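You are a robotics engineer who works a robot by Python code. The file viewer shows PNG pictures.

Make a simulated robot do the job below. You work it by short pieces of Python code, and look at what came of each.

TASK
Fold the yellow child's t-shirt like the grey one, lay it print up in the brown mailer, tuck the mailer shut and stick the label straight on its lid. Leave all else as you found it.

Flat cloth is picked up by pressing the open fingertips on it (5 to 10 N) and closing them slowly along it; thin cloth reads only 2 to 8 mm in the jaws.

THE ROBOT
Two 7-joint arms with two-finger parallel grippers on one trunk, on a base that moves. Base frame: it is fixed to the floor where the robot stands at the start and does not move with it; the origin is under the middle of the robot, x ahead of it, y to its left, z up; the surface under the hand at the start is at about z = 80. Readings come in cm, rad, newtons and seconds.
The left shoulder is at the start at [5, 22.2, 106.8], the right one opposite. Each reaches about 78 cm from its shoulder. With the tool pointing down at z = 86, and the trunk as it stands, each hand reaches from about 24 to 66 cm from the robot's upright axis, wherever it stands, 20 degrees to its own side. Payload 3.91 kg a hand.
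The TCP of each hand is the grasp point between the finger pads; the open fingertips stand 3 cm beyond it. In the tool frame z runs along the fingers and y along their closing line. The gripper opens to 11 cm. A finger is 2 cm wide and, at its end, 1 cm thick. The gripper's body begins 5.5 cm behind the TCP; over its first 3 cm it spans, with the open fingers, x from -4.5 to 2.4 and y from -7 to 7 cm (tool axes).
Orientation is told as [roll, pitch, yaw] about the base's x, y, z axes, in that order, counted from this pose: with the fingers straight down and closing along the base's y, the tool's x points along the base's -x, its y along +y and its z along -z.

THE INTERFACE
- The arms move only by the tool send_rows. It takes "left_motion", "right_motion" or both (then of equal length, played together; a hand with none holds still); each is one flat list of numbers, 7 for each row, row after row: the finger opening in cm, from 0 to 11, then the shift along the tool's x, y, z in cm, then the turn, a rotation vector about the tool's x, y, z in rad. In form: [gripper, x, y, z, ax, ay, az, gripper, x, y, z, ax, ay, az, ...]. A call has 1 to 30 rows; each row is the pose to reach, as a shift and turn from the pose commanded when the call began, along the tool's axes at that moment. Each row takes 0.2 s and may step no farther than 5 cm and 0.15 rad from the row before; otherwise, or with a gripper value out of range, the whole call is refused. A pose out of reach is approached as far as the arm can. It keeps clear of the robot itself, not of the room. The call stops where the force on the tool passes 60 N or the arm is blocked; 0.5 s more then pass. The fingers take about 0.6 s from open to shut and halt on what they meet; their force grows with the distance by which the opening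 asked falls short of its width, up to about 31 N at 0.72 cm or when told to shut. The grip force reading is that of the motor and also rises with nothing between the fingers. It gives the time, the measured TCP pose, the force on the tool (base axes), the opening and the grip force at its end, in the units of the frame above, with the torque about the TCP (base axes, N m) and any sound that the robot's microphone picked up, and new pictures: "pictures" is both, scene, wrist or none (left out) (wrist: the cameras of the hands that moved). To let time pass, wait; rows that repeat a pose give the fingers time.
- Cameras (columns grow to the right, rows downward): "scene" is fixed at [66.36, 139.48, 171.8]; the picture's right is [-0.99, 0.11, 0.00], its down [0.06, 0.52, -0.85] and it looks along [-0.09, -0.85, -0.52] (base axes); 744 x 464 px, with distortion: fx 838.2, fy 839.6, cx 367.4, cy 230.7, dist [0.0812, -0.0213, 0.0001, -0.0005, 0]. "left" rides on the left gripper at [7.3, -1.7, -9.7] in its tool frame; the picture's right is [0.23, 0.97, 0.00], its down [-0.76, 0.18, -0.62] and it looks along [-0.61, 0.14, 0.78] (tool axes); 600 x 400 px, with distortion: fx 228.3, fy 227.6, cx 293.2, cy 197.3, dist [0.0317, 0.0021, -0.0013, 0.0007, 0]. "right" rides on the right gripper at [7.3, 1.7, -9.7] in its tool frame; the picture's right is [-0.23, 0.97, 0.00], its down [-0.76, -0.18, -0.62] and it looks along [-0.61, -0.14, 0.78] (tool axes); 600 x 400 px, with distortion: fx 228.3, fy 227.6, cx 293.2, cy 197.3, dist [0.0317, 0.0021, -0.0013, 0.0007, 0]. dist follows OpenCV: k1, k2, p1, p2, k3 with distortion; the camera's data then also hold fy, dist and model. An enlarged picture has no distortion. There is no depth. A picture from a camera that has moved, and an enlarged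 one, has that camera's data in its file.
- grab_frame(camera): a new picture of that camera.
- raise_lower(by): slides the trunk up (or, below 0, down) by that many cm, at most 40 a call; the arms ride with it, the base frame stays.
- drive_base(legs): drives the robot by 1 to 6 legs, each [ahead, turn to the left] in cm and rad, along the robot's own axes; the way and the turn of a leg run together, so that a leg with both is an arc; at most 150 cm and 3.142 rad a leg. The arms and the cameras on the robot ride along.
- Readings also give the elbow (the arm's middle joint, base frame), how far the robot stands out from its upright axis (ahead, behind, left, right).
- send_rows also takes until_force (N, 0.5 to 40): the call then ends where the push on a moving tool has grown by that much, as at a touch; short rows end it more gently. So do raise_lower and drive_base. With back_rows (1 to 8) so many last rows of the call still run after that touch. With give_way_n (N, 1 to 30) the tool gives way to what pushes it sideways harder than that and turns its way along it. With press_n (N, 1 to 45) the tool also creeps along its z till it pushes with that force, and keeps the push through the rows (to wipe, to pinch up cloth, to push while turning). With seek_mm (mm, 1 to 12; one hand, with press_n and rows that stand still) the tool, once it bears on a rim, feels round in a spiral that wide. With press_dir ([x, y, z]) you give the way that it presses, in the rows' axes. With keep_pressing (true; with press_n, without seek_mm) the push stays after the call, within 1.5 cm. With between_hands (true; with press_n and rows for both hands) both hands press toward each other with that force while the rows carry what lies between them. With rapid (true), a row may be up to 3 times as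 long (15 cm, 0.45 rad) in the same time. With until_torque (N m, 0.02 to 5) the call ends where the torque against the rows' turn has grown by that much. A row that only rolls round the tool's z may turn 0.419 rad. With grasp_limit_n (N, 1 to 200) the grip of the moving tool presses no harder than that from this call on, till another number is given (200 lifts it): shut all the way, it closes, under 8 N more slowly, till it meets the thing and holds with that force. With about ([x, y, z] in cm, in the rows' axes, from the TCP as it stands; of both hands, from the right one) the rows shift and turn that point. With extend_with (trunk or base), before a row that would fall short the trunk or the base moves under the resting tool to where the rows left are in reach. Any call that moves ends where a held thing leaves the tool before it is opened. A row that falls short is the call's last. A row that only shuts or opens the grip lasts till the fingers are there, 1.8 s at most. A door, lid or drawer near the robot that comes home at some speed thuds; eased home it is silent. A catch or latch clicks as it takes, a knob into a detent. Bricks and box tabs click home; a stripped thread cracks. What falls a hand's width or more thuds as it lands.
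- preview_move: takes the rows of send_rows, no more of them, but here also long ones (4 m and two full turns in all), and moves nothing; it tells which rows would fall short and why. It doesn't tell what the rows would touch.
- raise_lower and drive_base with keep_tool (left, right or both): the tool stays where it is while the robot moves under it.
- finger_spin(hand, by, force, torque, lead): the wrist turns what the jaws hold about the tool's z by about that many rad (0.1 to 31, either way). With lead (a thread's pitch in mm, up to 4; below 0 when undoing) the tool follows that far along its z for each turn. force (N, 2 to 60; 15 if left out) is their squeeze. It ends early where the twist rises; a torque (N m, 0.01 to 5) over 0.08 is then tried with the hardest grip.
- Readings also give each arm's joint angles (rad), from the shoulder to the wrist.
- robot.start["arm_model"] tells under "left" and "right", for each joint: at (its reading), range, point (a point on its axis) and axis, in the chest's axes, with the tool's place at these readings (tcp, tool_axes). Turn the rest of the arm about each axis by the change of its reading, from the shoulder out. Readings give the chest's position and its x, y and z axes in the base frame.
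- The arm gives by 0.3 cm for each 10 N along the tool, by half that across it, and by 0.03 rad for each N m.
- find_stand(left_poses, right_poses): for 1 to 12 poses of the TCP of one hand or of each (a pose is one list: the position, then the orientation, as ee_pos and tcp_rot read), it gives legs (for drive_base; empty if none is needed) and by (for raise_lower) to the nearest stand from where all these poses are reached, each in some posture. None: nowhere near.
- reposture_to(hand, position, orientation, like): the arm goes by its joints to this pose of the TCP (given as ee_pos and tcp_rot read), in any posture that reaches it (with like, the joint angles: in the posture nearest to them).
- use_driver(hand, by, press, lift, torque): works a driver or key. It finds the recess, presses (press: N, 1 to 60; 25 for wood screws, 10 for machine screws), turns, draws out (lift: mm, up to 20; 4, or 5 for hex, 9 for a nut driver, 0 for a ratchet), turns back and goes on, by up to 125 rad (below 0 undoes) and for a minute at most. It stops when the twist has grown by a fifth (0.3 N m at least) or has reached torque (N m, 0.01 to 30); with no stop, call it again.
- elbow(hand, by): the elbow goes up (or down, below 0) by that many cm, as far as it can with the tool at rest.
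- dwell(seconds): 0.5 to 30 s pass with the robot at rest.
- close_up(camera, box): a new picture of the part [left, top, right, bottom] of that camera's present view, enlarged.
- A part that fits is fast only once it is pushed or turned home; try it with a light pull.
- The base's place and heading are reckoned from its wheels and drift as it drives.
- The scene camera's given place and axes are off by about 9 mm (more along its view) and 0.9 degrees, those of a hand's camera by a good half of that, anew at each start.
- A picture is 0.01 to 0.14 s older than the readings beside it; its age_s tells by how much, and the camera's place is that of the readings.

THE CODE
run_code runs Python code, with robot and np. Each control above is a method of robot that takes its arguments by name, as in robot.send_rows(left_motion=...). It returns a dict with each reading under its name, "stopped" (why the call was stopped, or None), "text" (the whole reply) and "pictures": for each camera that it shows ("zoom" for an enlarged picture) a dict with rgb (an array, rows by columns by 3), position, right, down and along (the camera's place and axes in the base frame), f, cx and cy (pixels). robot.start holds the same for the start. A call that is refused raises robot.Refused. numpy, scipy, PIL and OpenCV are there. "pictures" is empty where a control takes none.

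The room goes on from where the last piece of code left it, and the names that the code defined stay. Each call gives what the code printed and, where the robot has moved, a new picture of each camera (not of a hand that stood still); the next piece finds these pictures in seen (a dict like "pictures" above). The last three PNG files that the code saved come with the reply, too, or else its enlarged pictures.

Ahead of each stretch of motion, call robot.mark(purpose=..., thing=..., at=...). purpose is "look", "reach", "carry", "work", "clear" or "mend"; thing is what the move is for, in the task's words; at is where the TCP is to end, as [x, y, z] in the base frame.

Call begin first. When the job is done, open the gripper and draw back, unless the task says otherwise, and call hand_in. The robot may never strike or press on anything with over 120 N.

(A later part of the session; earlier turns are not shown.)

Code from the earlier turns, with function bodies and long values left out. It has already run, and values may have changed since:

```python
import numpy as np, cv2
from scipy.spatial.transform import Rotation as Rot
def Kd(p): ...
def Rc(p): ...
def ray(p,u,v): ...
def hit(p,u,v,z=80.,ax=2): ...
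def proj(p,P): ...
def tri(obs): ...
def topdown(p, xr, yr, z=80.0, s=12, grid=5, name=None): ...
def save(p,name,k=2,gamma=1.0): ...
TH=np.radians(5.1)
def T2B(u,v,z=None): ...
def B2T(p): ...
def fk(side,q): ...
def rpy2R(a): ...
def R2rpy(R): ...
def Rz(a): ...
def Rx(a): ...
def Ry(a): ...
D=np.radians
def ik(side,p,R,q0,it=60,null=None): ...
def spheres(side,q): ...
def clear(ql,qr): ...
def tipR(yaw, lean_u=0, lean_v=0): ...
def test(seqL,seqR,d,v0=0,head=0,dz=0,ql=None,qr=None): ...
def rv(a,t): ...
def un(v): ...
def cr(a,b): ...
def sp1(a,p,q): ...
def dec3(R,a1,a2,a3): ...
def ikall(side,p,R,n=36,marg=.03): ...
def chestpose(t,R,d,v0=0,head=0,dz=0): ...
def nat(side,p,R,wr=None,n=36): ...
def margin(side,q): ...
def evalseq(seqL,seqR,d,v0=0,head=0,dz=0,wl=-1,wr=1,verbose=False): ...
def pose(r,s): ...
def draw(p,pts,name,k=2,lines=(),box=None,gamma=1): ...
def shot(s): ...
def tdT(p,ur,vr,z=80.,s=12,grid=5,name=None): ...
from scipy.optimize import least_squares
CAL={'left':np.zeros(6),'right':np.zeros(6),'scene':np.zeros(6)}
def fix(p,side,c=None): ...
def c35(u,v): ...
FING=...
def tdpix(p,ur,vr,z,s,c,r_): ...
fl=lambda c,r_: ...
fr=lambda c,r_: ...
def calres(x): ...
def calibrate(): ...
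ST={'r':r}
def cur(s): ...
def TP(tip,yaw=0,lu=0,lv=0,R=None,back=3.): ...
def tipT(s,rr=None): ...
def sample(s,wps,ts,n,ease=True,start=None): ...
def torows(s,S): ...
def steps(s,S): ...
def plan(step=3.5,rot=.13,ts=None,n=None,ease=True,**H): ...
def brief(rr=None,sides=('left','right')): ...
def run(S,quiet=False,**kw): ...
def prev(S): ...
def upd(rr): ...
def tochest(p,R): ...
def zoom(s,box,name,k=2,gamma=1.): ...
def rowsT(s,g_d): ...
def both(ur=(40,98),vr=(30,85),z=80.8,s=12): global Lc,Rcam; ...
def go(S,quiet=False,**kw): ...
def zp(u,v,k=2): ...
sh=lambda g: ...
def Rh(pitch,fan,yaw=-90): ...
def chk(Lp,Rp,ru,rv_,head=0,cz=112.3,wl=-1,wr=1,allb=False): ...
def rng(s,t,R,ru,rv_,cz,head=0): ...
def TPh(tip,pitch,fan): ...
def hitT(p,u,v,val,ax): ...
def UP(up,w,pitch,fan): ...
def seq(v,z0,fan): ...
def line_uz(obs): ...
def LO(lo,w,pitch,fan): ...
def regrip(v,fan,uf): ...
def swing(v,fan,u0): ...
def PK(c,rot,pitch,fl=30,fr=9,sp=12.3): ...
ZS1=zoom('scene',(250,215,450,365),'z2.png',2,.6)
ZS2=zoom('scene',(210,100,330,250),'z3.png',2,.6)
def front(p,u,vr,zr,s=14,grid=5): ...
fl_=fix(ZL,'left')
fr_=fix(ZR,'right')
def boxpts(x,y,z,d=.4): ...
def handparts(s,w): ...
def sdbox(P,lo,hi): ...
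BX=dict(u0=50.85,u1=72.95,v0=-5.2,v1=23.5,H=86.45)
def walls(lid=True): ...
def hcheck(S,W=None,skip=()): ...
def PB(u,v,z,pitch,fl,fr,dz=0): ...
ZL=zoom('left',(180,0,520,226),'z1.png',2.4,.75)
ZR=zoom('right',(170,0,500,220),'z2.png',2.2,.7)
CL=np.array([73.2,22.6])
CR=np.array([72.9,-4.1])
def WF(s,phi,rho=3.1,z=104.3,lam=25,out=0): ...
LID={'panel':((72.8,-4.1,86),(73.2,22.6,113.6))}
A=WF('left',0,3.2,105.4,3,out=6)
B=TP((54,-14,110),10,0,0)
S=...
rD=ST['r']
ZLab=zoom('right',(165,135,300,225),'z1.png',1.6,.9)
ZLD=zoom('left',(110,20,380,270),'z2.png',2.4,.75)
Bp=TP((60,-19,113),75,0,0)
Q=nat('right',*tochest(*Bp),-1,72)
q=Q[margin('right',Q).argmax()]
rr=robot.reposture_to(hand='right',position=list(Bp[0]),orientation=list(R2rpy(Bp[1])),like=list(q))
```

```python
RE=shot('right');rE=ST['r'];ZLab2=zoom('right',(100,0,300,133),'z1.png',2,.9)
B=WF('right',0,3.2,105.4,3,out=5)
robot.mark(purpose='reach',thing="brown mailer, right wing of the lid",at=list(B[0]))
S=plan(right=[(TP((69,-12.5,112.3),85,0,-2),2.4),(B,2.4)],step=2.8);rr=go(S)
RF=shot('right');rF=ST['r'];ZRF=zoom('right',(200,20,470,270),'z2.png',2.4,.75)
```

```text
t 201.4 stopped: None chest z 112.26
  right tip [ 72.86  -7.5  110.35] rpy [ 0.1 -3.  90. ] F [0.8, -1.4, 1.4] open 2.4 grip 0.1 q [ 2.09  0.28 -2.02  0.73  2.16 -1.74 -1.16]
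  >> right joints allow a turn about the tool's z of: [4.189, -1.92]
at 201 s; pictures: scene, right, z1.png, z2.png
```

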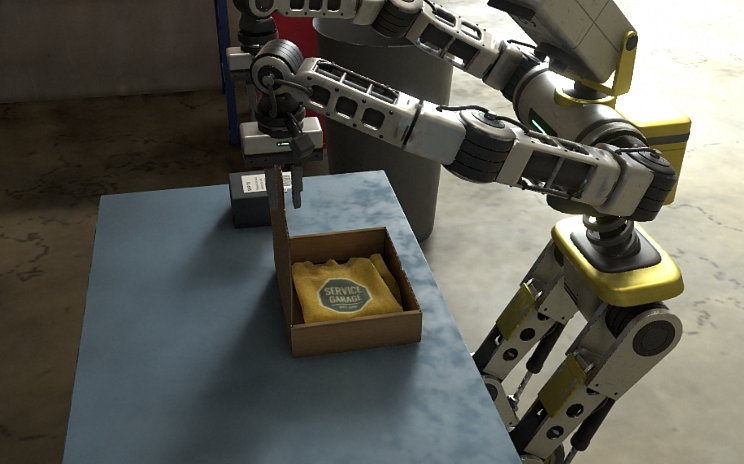

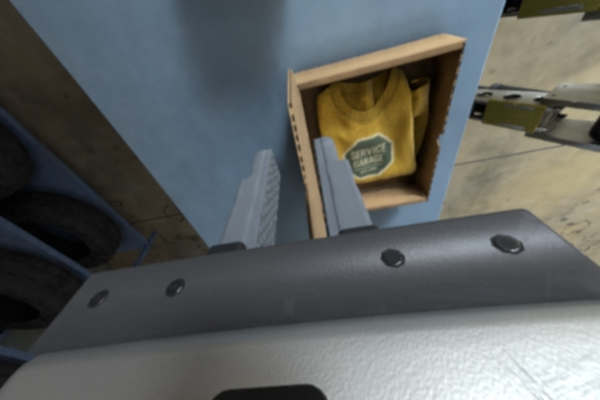

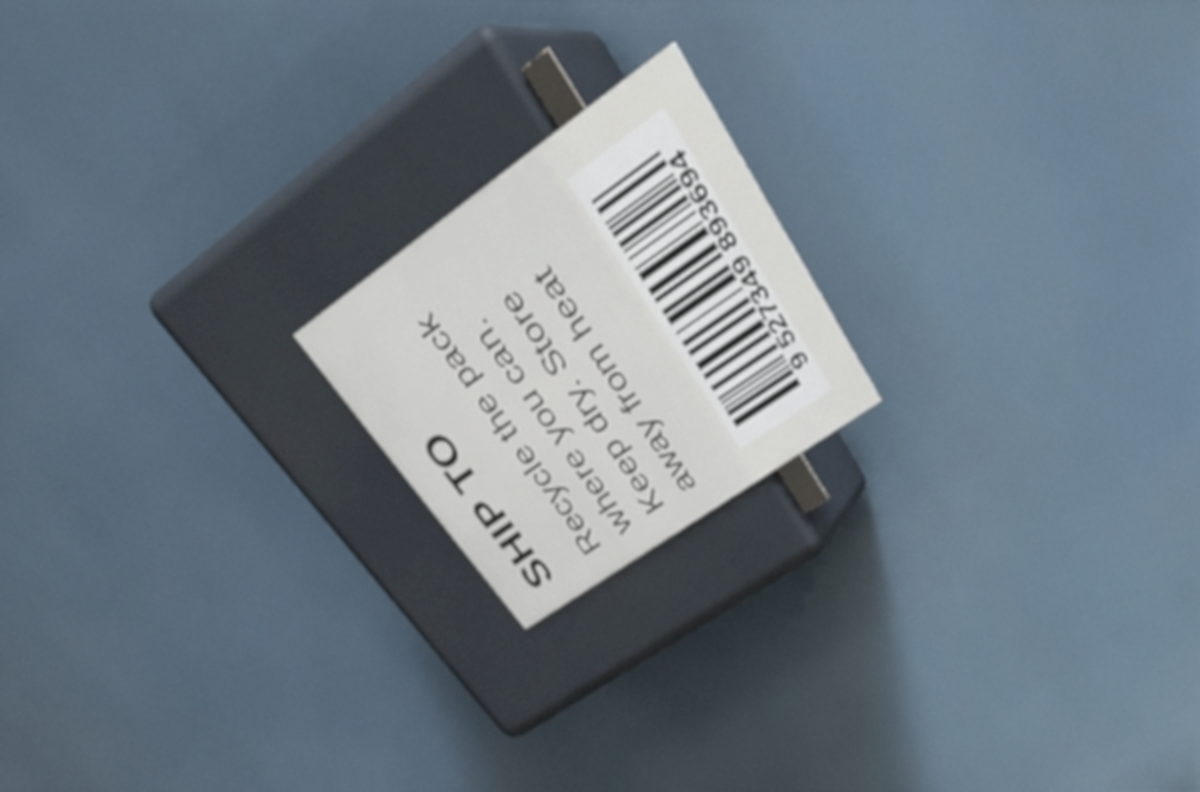

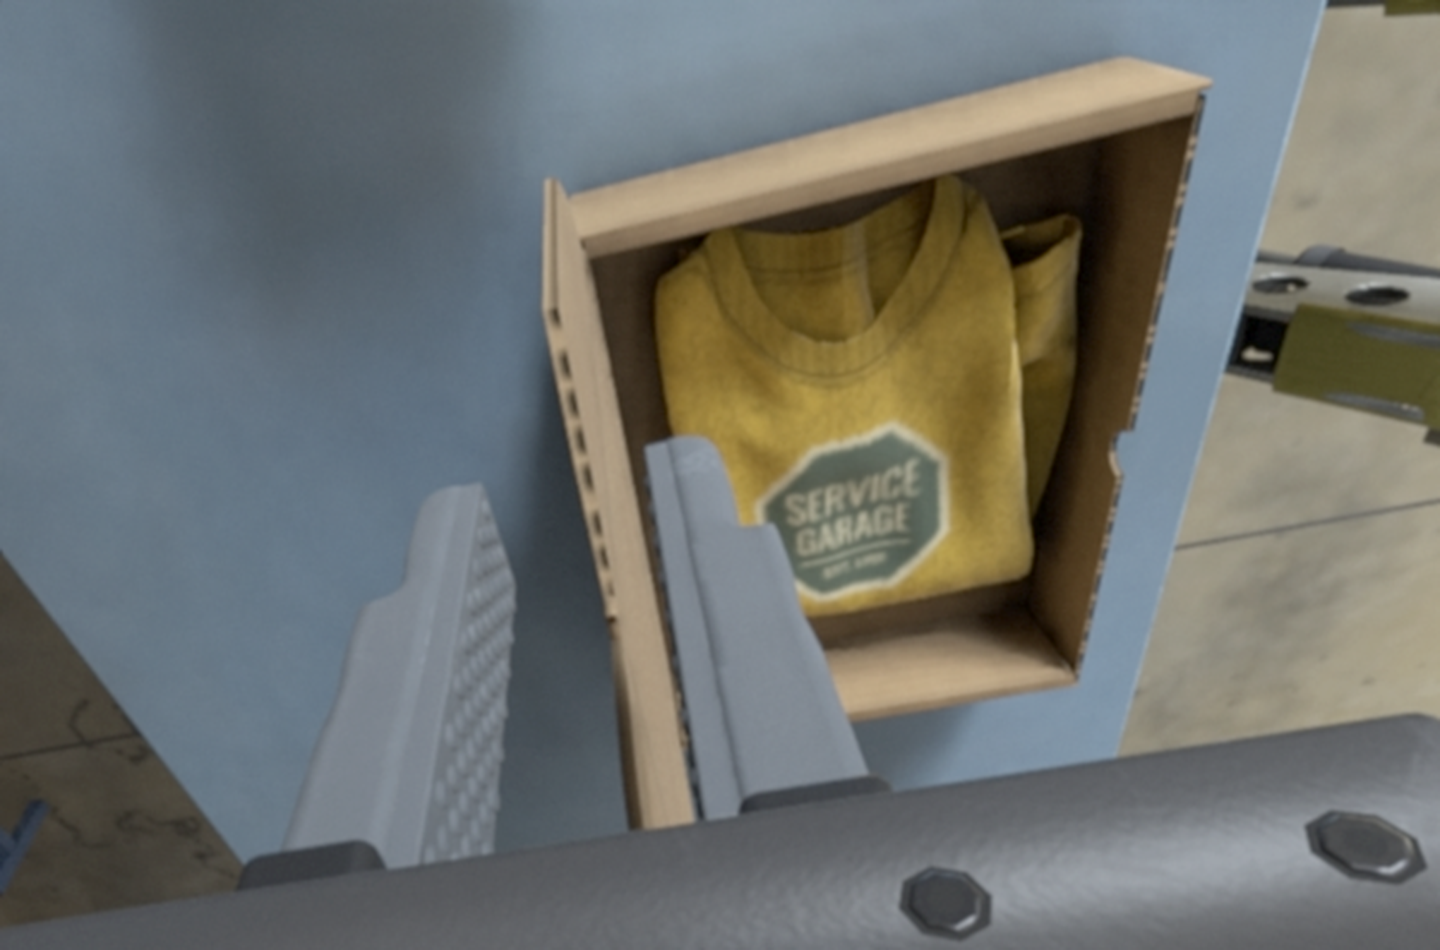

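```python
def unfix(p,side):
    c=CAL[side];R=Rot.from_rotvec(c[3:]).as_matrix()@Rc(p);q=dict(p);q['right'],q['down'],q['along']=R;q['position']=np.array(p['position'])-R.T@c[:3];return q
fl0=unfix(fl_,'left');fr0=unfix(fr_,'right')
OBS={}
def ob(name,side,P,k,u,v): OBS.setdefault(name,[]).append((side,P,zp(u,v,k)))
for n,u,v in [('FLt',251,78),('FRt',381,673),('FLb',340,52),('wLk',903,182),('wLt',899,316),('nL',327,423),('nR',338,469)]: ob(n,'left',ZLD,2.4,u,v)
for n,u,v in [('FRt',1212,82),('FLt',1079,682),('FRb',1118,57),('BRt',570,198),('wRk',552,179),('wRt',552,313),('nR',1134,429),('nL',1121,475)]: ob(n,'right',ZRF,2.4,u,v)
for n,u,v in [('FRt',43,146),('FLt',1411,374),('BRt',139,884),('BLt',877,872),('nR',818,280),('nL',915,299),('FLb',1252,230),('BLf',820,746),('BRf',174,736)]: ob(n,'left',ZL,2.4,u,v)
for n,u,v in [('BLf',1090,345),('BLt',1272,427)]: ob(n,'right',ZR,2.2,u,v)
for n,u,v in [('BRf',402,256),('BRt',356,378),('wRk',172,582),('wRt',99,860),('wLk',1170,628),('wLt',1200,847)]: ob(n,'left',fl0,2.4,u,v)
for n,u,v in [('BRf',355,336),('BRt',322,404),('wRk',176,574),('wRt',68,808),('wLk',1045,302),('wLt',1200,463),('BLt',872,238),('BLf',815,190)]: ob(n,'right',fr0,2.2,u,v)
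for n,u,v in [('FLt',1189,599),('FLb',1177,781),('BLt',379,695),('FRt',965,71),('nR',1055,297),('nL',1072,340)]: ob(n,'scene',ZS1,2,u,v)
for n,u,v in [('lbFR',566,467),('lbFL',582,571),('lbNR',887,440),('lbNL',914,540),('wLt',831,678),('wRt',714,239)]: ob(n,'scene',ZS2,2,u,v)
for n,u,v in [('lbNR',273,162),('lbNL',582,149),('lbFR',388,516)]: ob(n,'right',ZLab,1.6,u,v)
for n,u,v in [('lbNR',675,41),('lbNL',881,401),('lbFL',527,630),('lbFR',292,335)]: ob(n,'right',ZLab2,2,u,v)
FING2=FING+[('left',ZLD,rD,2.3,[((1,-1),zp(812,484,2.4)),((1,1),zp(976,518,2.4)),((-1,1),zp(941,614,2.4))]),('right',ZRF,rF,2.4,[((1,-1),zp(481,484,2.4)),((-1,-1),zp(516,580,2.4)),((1,1),zp(646,448,2.4))])]
names=[n for n in OBS if len(OBS[n])>1]
def bres(x):
    c={'left':x[:6],'right':x[6:12],'scene':x[12:18]};gap,tz,hw=x[18:21];res=[]
    for s,P_,rr,op,obs in FING2:
        p,R=pose(rr,s);q=fix(P_,s,c[s])
        for (a,b),uv in obs: res+=list((proj(q,p+R@np.array([a*hw,b*(op+gap)/2,tz]))[0]-uv)/P_['f']/.003)
    for i,n in enumerate(names):
        X=x[21+3*i:24+3*i]
        if n in('FLb','FRb'): res.append((X[2]-80.12)/.1)
        if n in('BLf','BRf'): res.append((X[2]-80.4)/.15)
        for s,P_,uv in OBS[n]: res+=list((proj(fix(P_,s,c[s]),X)[0]-uv)/P_['f']/(.004 if s!='scene' else .0008))
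    for s in('left','right'): res+=list(c[s][:3]/.35)+list(c[s][3:]/.006)
    res+=list(c['scene'][:3]/5)+list(c['scene'][3:]/.03)+[gap/.7,(tz-3)/.1,(hw-1)/.1];return np.array(res)
X0=[]
for n in names:
    o=[(fix(P_,s),*uv) for s,P_,uv in OBS[n] if s!='scene']
    X0+=list(tri(o)[0] if len(o)>1 else hit(*o[0],88))
x0=np.r_[CAL['left'],CAL['right'],np.zeros(6),.5,3,1,X0]
so=least_squares(bres,x0,loss='soft_l1',x_scale=np.r_[[1,1,1,.02,.02,.02]*3,np.ones(len(x0)-18)],max_nfev=40);x=so.x
print(x[:6].round(3),x[6:12].round(3),x[12:18].round(3),x[18:21].round(2),np.sqrt((so.fun**2).mean()),abs(so.fun).max())
CAL['left'],CAL['right'],CAL['scene']=x[:6],x[6:12],x[12:18]
PT={n:B2T(x[21+3*i:24+3*i]) for i,n in enumerate(names)}
for n in PT: print(n,PT[n].round(2))
print('flap top L',hitT(fix(ZS2,'scene'),*zp(815,450),20,1).round(2),'flap top R',hitT(fix(ZS2,'scene'),*zp(722,88),-1.5,1).round(2))
```

```text
[ 0.279 -0.417  0.721 -0.006  0.003  0.007] [-0.157  0.303  0.755 -0.    -0.    -0.001] [-3.567  3.854 -0.405  0.023  0.002  0.002] [0.17 2.98 0.94] 3.3457444161030208 40.29259402206578
FLt [50.7  23.81 86.35]
FRt [50.5  -5.02 86.52]
FLb [50.78 23.73 80.07]
wLk [73.16 27.91 95.9 ]
wLt [ 73.2   27.89 105.9 ]
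nL [50.76 10.55 86.37]
nR [50.69  8.28 86.43]
BRt [73.08 -5.3  86.42]
wRk [72.79 -9.26 96.17]
wRt [ 72.76  -9.18 105.93]
BLt [73.25 23.8  86.49]
BLf [72.64 22.69 80.43]
BRf [72.83 -4.36 80.43]
lbFR [ 76.84 -30.21  88.05]
lbFL [ 76.91 -22.62  87.87]
lbNR [ 65.52 -30.13  87.99]
lbNL [ 65.6  -22.61  87.85]
flap top L [ 72.51  20.   112.51] flap top R [ 72.65  -1.5  113.42]
at 201 s; pictures: none, as the robot has not moved
```

```python
brief()
```

```text
t 201.4 stopped: None chest z 112.26
  left tip [ 73.23  26.09 111.24] rpy [ -0.3  -3.1 -90. ] F [2.2, 1.1, 0.1] open 2.3 grip 0.1 q [ 1.94  0.16 -1.56  0.54  1.76 -1.9  -1.17]
  right tip [ 72.86  -7.5  110.35] rpy [ 0.1 -3.  90. ] F [0.8, -1.4, 1.4] open 2.4 grip 0.1 q [ 2.09  0.28 -2.02  0.73  2.16 -1.74 -1.16]
  >> right joints allow a turn about the tool's z of: [4.189, -1.92]
at 201 s; pictures: none, as the robot has not moved
```

```python
print(CR,CL,BX,LID)
pS,pL,pR=shot('scene'),shot('left'),shot('right')
save(pS,'s.png',2);save(pL,'l.png',2);save(pR,'r.png',2)
```

```text
[72.9 -4.1] [73.2 22.6] {'u0': 50.85, 'u1': 72.95, 'v0': -5.2, 'v1': 23.5, 'H': 86.45} {'panel': ((72.8, -4.1, 86), (73.2, 22.6, 113.6))}
at 201 s; pictures: s.png, l.png, r.png
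```

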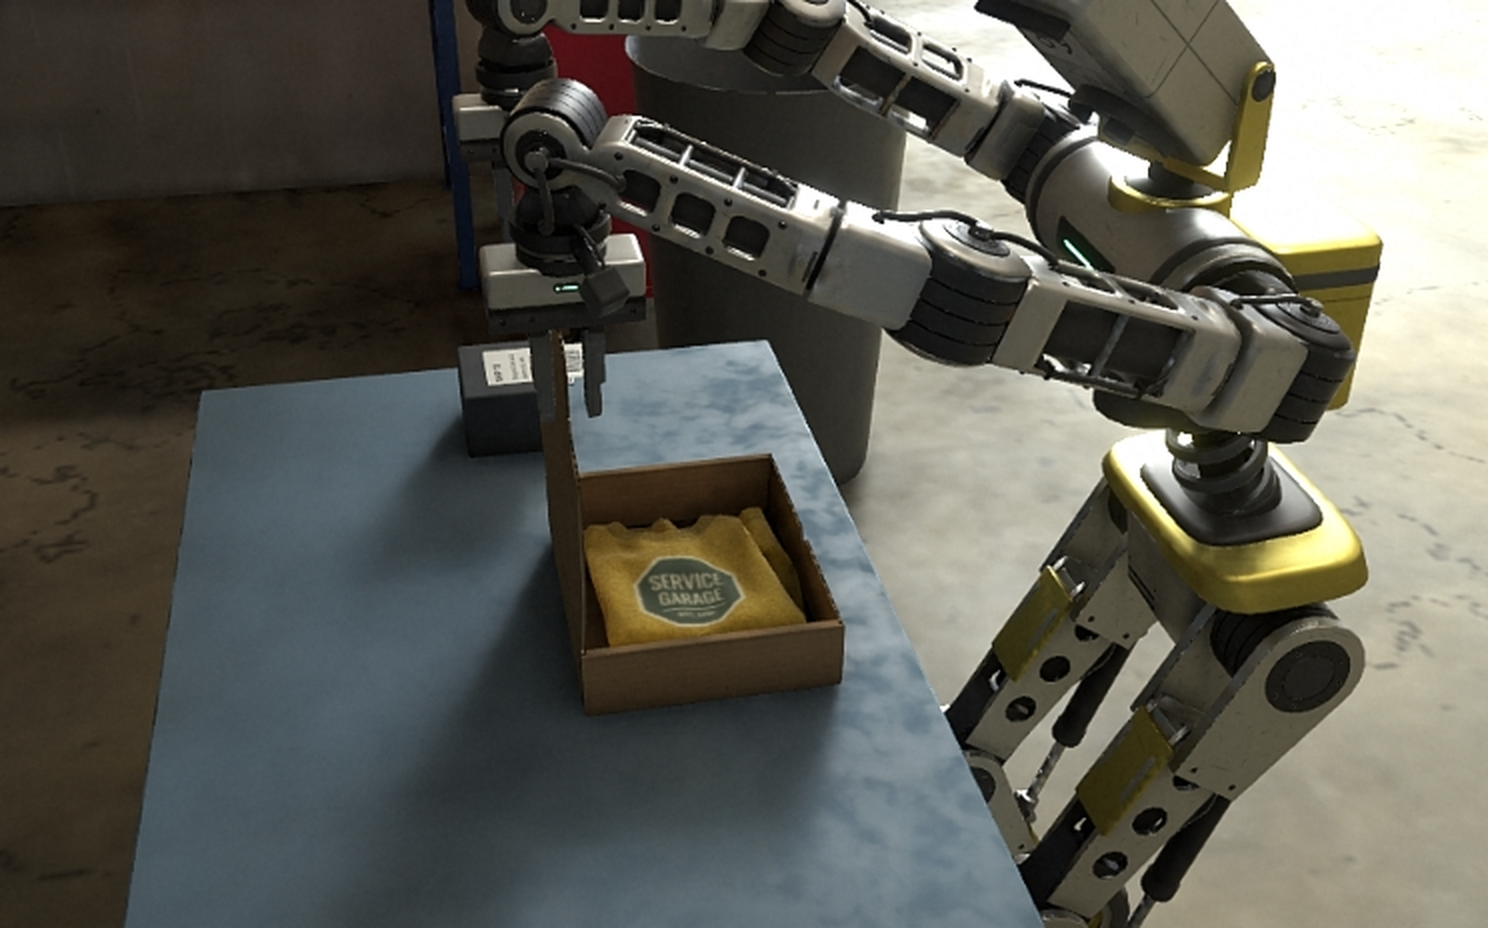

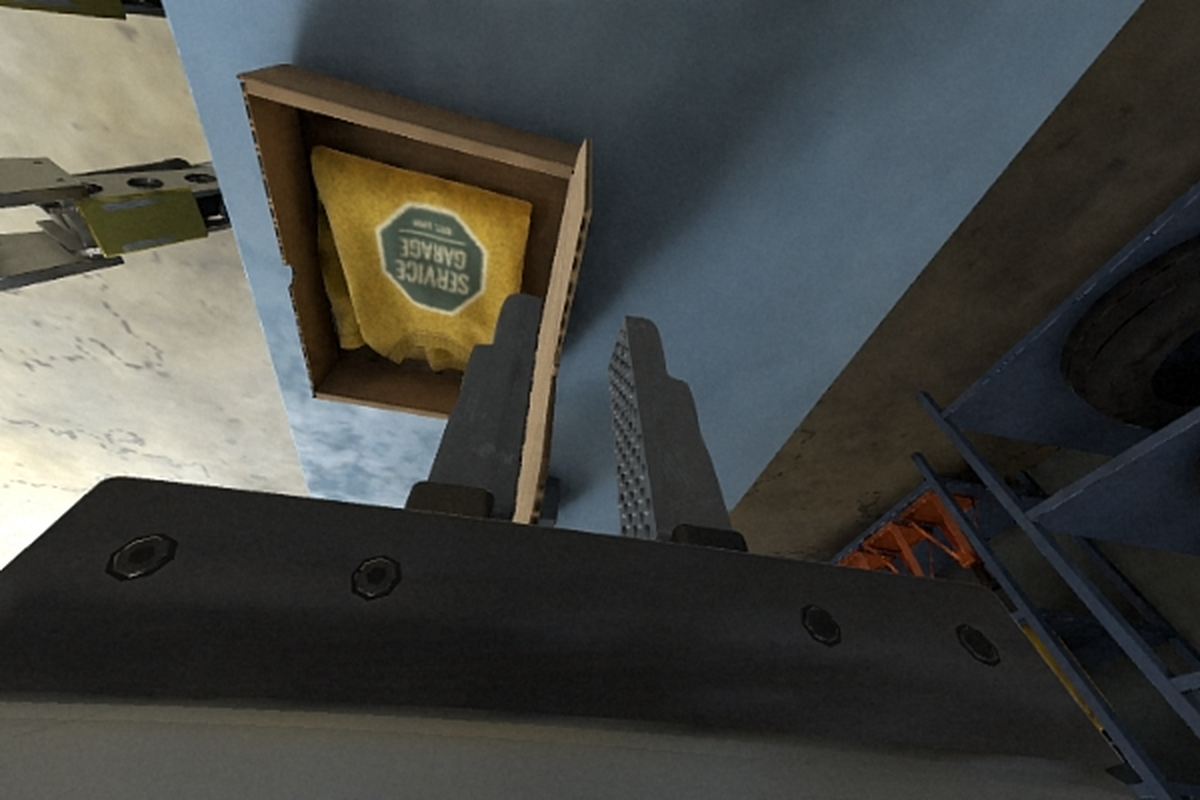

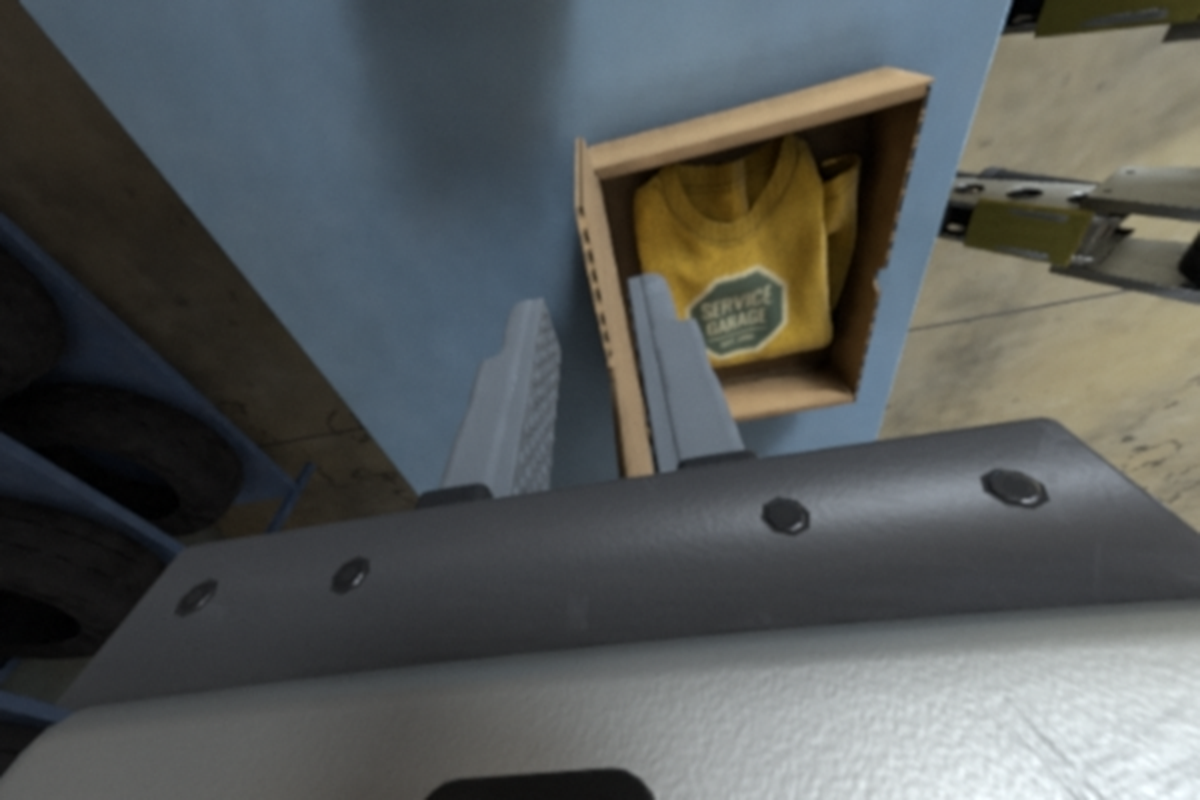

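```python
for ph in (0,45,90,130,140):
    Ls=[]
    for s in('left','right'):
        p,R=WF(s,ph,3.1,105.35,3);Ls.append((B2T(p+3*R[:,2]),Rz(-TH)@R))
    print(ph,Ls[0][0].round(1),Ls[1][0].round(1));chk(Ls[0],Ls[1],15.3,10.0,0.8,112.3,-1,-1)
S=plan(left=[(WF('left',0,3.1,105.35,3),2.3)],right=[(WF('right',0,3.1,105.35,3),2.4)],step=1.6)
hcheck(S,{'flap':((72.4,-4.1,108.5),(73.2,22.6,113.4))});prev(S)
```

```text
0 [ 73.2  25.7 105.4] [ 72.9  -7.2 105.4]
   l n11 m0.39 q[ 2.1  0.2 -2.2  0.8  2.3 -1.6 -1.1] el[31. 27. 13.] wr[58. 16. 15.] | r n11 m0.42 q[ 2.1  0.3 -2.1  0.9  2.2 -1.6 -1.1] el[ 31. -30.  13.] wr[ 57. -19.  15.] clear 24.8
45 [ 71.   24.8 105.4] [ 70.7  -6.3 105.4]
   l n11 m0.48 q[ 2.1  0.3 -2.1  1.   2.2 -1.5 -0.2] el[30. 30. 14.] wr[55. 15. 15.] | r n11 m0.45 q[ 2.1  0.4 -2.   1.1  2.1 -1.6 -0.2] el[ 30. -33.  13.] wr[ 54. -18.  15.] clear 17.6
90 [ 70.1  22.6 105.4] [ 69.8  -4.1 105.4]
   l n10 m0.49 q[ 2.1  0.3 -2.1  1.1  2.1 -1.5  0.7] el[30. 29. 14.] wr[54. 12. 15.] | r n10 m0.46 q[ 2.2  0.4 -2.1  1.2  2.2 -1.5  0.7] el[ 29. -31.  15.] wr[ 53. -15.  15.] clear 11.5
130 [ 70.8  20.6 105.4] [ 70.5  -2.1 105.4]
   l n11 m0.44 q[ 2.1  0.2 -2.   1.   2.1 -1.6  1.4] el[31. 26. 14.] wr[55.  9. 15.] | r n10 m0.47 q[ 2.1  0.3 -2.1  1.1  2.1 -1.5  1.4] el[ 30. -28.  14.] wr[ 54. -12.  15.] clear 6.6
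140 [ 71.2  20.2 105.4] [ 70.9  -1.7 105.4]
   l n11 m0.42 q[ 2.1  0.1 -2.   0.9  2.1 -1.6  1.5] el[32. 25. 13.] wr[55.  9. 15.] | r n10 m0.45 q[ 2.1  0.2 -2.1  1.   2.1 -1.6  1.5] el[ 31. -28.  14.] wr[ 55. -12.  15.] clear 3.8
left [((0.6, 4), ('body', 'flap')), ((2.3, 4), ('fingers', 'flap'))]
right [((0.6, 4), ('body', 'flap')), ((2.4, 4), ('fingers', 'flap'))]
5 rows: every row is in reach
at 201 s; pictures: scene
```

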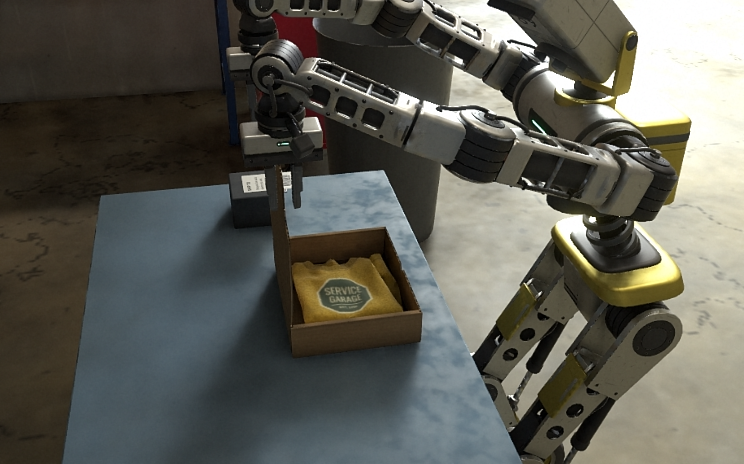

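```python
robot.mark(purpose='reach',thing='side wings of the mailer lid',at=[float(x) for x in WF('left',0,3.1,105.35,3)[0]])
rr=go(S)
pS,pL,pR=shot('scene'),shot('left'),shot('right')
zoom('scene',(220,130,360,260),'s.png',1.5,.7);zoom('left',(210,60,390,280),'l.png',1.5,.7);zoom('right',(210,60,390,280),'r.png',1.5,.8)
```

```text
t 202.8 stopped: None chest z 112.26
  left tip [ 73.24  25.72 105.33] rpy [ -0.2  -3.  -90. ] F [1.1, 0.4, 0.0] open 2.3 grip 0.0 q [ 1.84  0.27 -1.54  0.78  1.73 -1.8  -1.05]
  right tip [ 73.    -7.28 105.34] rpy [ 0.1 -3.  90. ] F [-0.4, -0.4, 3.6] open 2.4 grip 0.0 q [ 2.04  0.34 -2.04  0.88  2.15 -1.61 -1.1 ]
  >> left joints allow a turn about the tool's z of: [1.92, -4.014] | right joints allow a turn about the tool's z of: [4.189, -1.92]
at 203 s; pictures: scene, right, left, s.png, l.png, r.png
```

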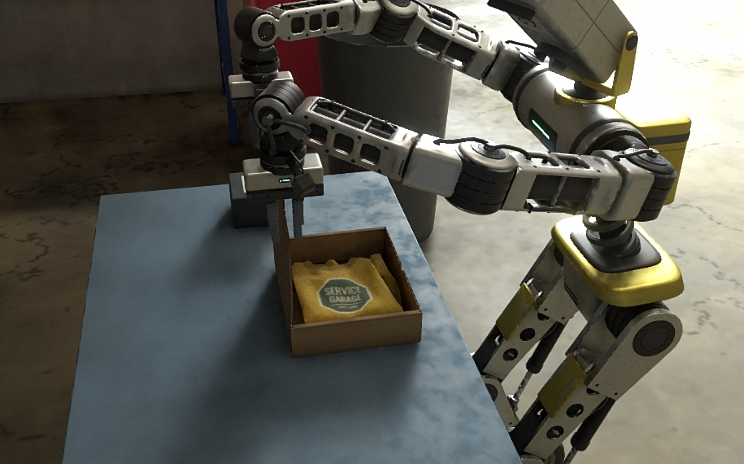

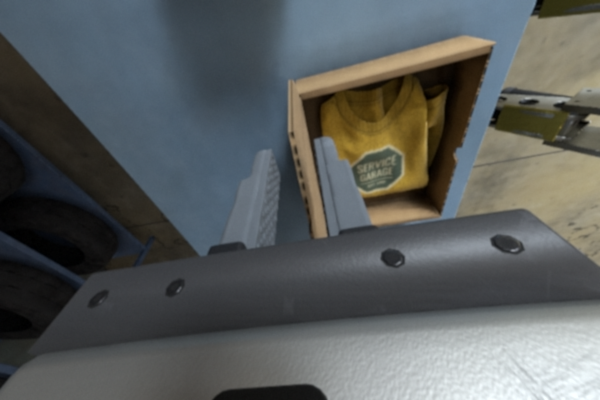

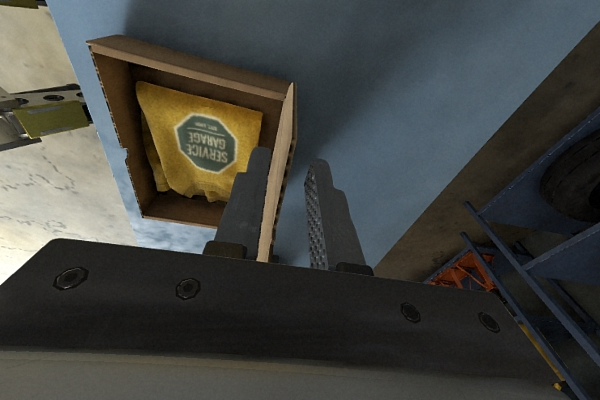

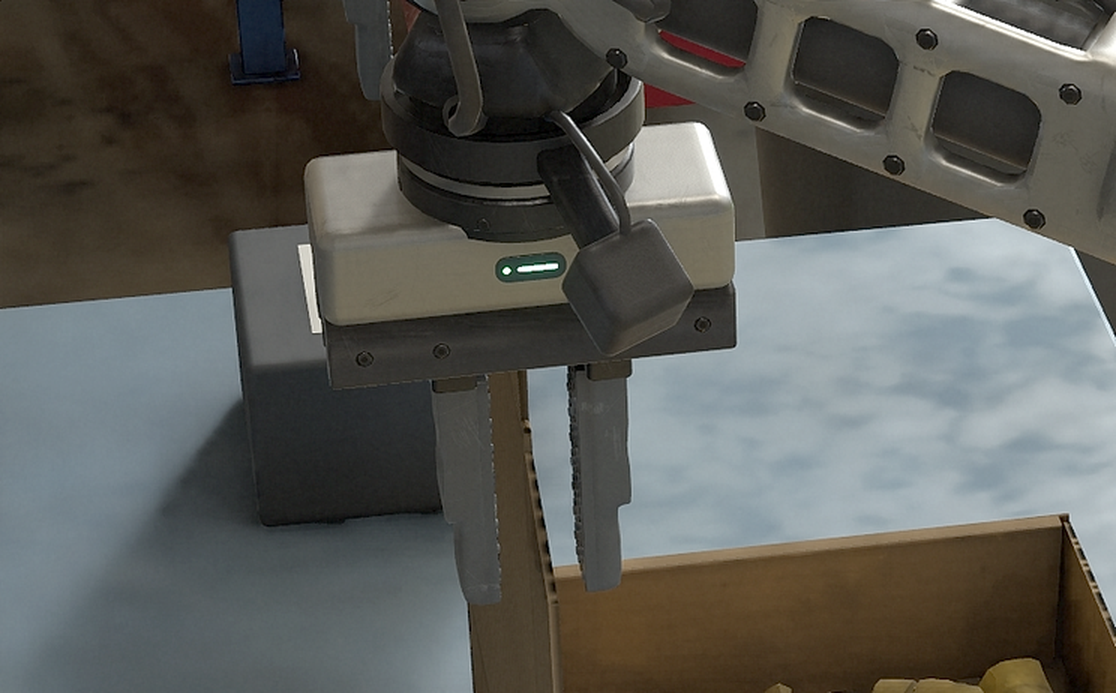

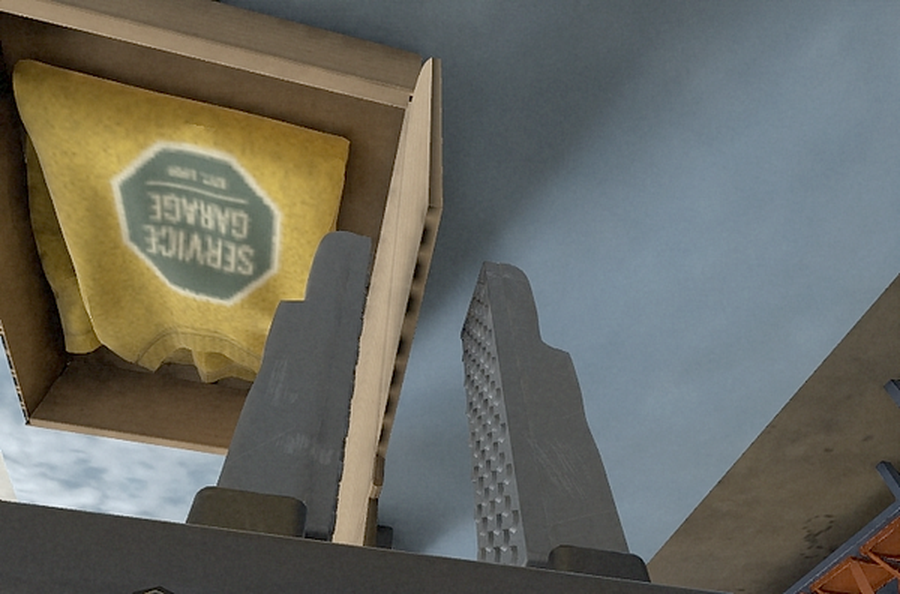

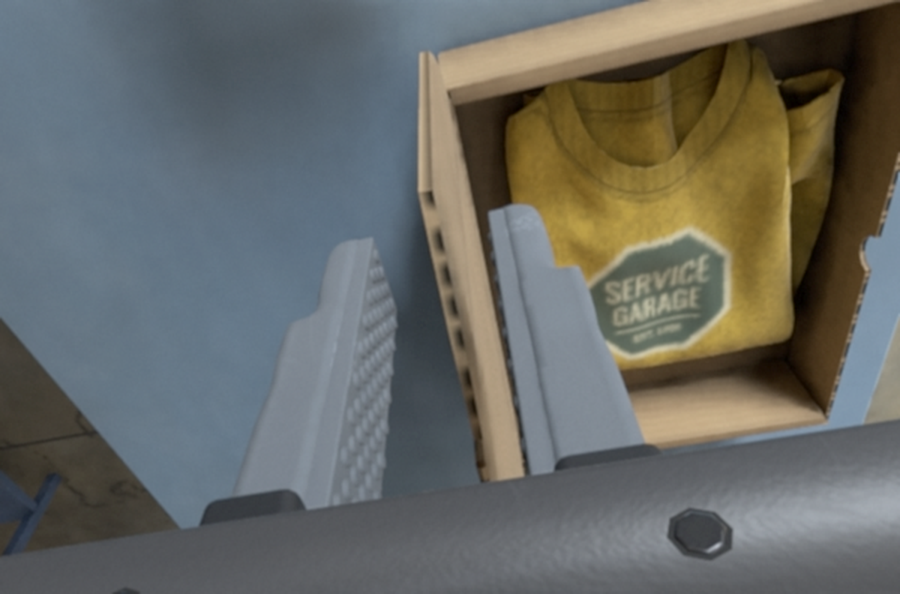

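```python
def wingS(phis,g=.6,z=105.35,lam=3,rho=3.1):
    return {s:[(*WF(s,ph,rho,z,lam),g) for ph in phis] for s in('left','right')}
robot.mark(purpose='work',thing='side wings of the mailer lid',at=[float(x) for x in WF('left',135,3.1,105.35,3)[0]])
S=wingS([0,0,3,8,14,21,28,35,42,49,55,60])
rr=go(S)
pS,pL,pR=shot('scene'),shot('left'),shot('right')
zoom('scene',(220,130,440,370),'s.png',1.5,.7)
```

```text
t 205.6 stopped: None chest z 112.25
  left tip [ 70.5   24.39 105.33] rpy [  0.4  -3.1 -29.7] F [0.6, 4.8, 0.8] open 0.7 grip 3.5 q [ 1.9   0.38 -1.62  1.09  1.79 -1.72  0.19]
  right tip [ 70.14  -5.88 105.31] rpy [-0.5 -3.2 30.1] F [-0.2, -7.1, 2.0] open 0.67 grip 3.1 q [ 2.17  0.4  -2.13  1.18  2.17 -1.48  0.1 ]
  >> left joints allow a turn about the tool's z of: [3.142, -2.793] | right joints allow a turn about the tool's z of: [2.967, -3.142]
at 206 s; pictures: scene, right, left, s.png
```

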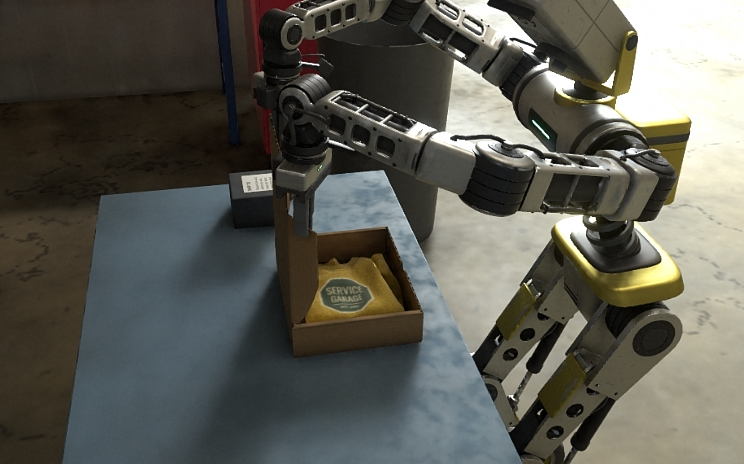

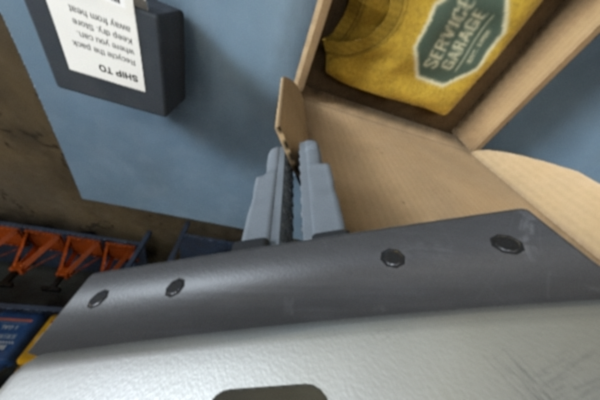

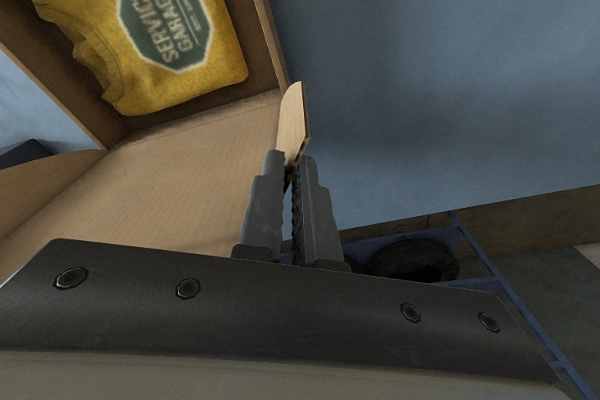

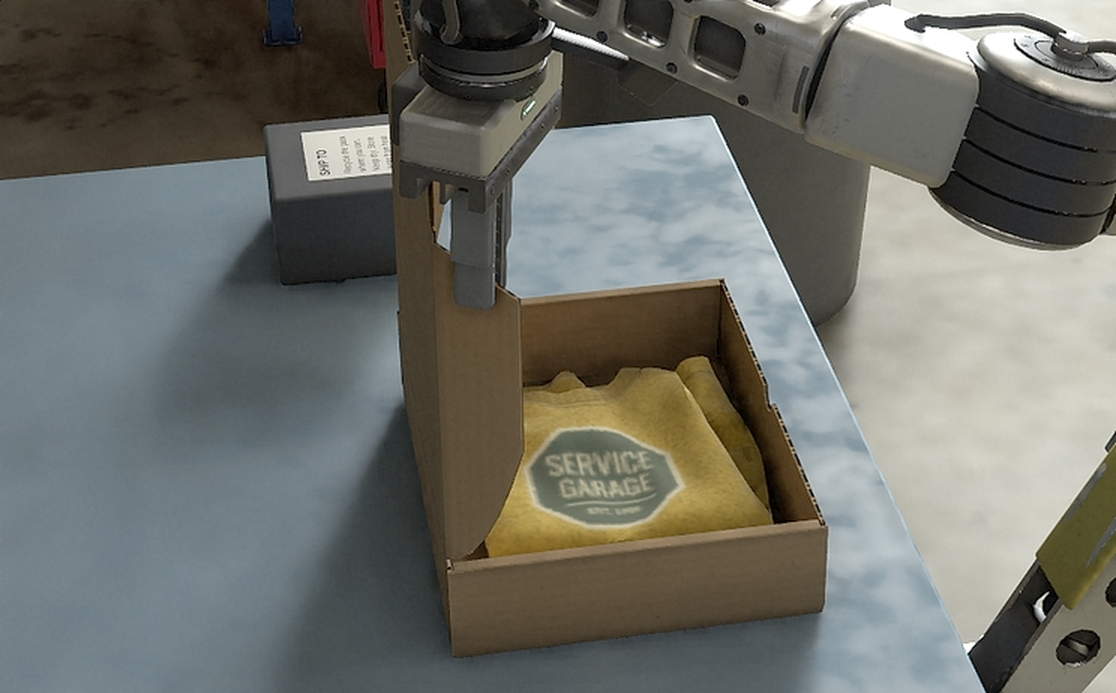

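```python
S=wingS([64,70,77,84,91,98,105,112,119,126,132,136,138])
rr=go(S)
pS,pL,pR=shot('scene'),shot('left'),shot('right')
zoom('scene',(220,130,440,370),'s.png',1.5,.7)
```

```text
t 207.8 stopped: stopped in row 6 (right hand): the held thing left the tool; the commanded pose is now the measured one chest z 112.19
  left tip [ 70.13  22.32 105.39] rpy [ 0.2 -3.3  5.8] F [1.4, 3.0, 0.6] open 0.64 grip 2.0 q [ 1.91  0.32 -1.64  1.09  1.79 -1.72  0.86]
  right tip [ 69.88  -3.83 105.39] rpy [-0.2 -2.9 -6.5] F [1.6, -4.4, 1.3] open 0.61 grip 1.3 q [ 2.18  0.33 -2.15  1.16  2.19 -1.48  0.77]
  >> left joints allow a turn about the tool's z of: [3.84, -2.094] | right joints allow a turn about the tool's z of: [2.269, -3.84] | stopped in row 6 (right hand): the held thing left the tool; the commanded pose is now the measured one
at 208 s; pictures: scene, right, left, s.png
```

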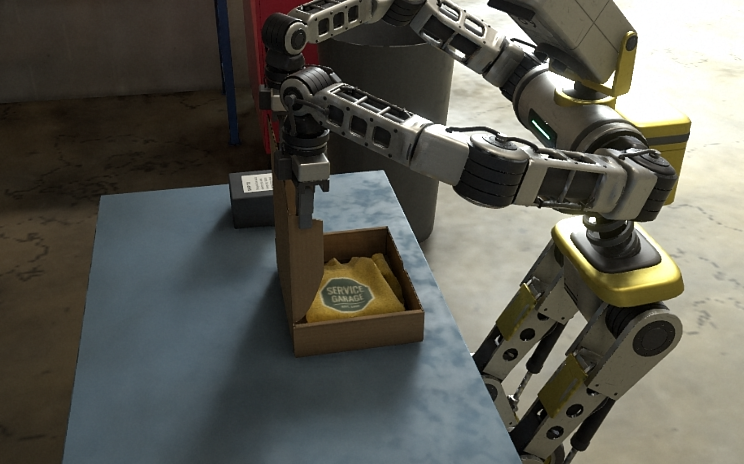

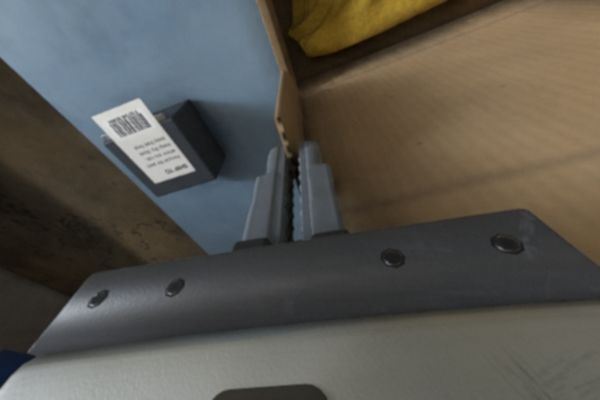

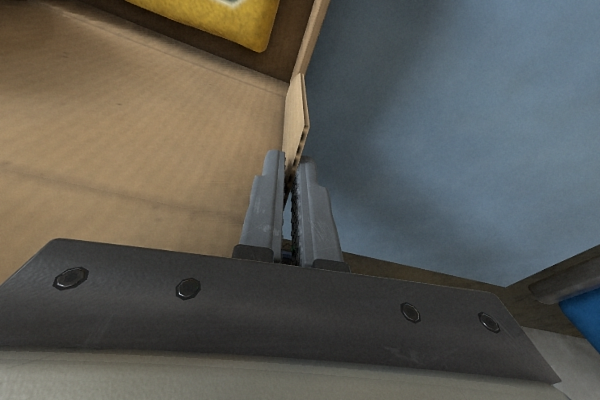

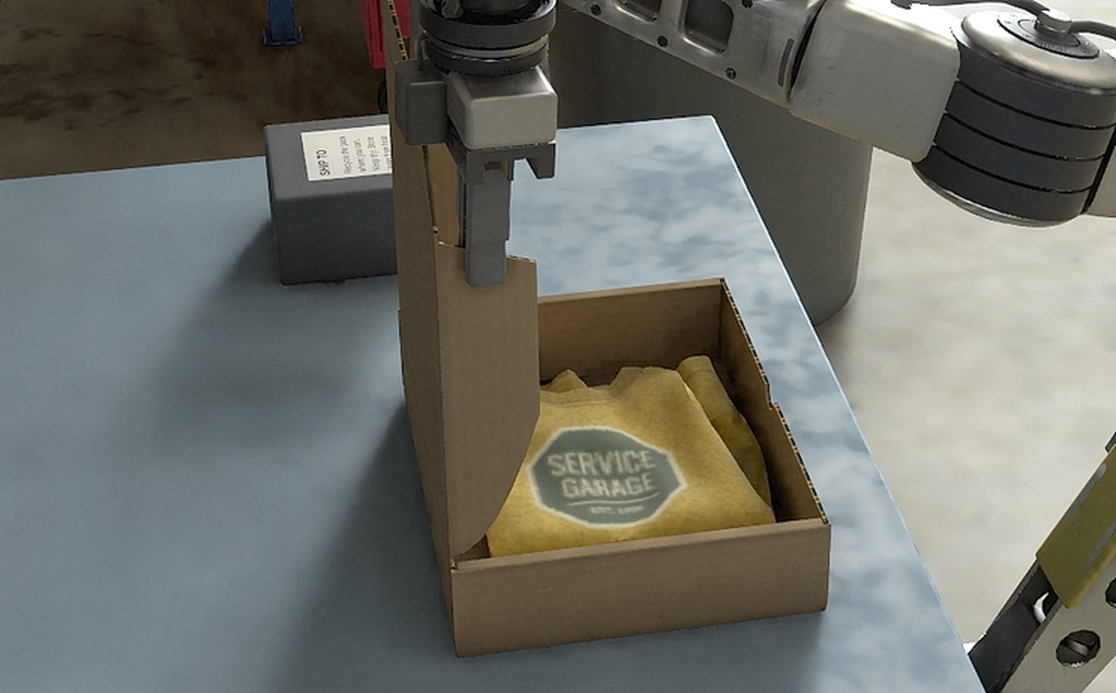

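```python
S=wingS([100,106,113,120,127,133,137,139])
rr=go(S)
pS,pL,pR=shot('scene'),shot('left'),shot('right')
zoom('scene',(220,130,440,370),'s.png',1.5,.7)
```

```text
t 209.8 stopped: None chest z 112.2
  left tip [ 71.21  20.18 105.33] rpy [-0.  -3.  48.6] F [1.5, 0.2, -0.5] open 0.77 grip 5.1 q [ 1.9   0.2  -1.66  0.92  1.8  -1.75  1.56]
  right tip [ 70.83  -1.65 105.38] rpy [  0.1  -3.2 -48.5] F [-2.9, -0.2, 2.0] open 0.74 grip 5.4 q [ 2.13  0.23 -2.12  1.03  2.18 -1.54  1.5 ]
  >> left joints allow a turn about the tool's z of: [4.538, -1.396] | right joints allow a turn about the tool's z of: [1.571, -4.538]
at 210 s; pictures: scene, right, left, s.png
```

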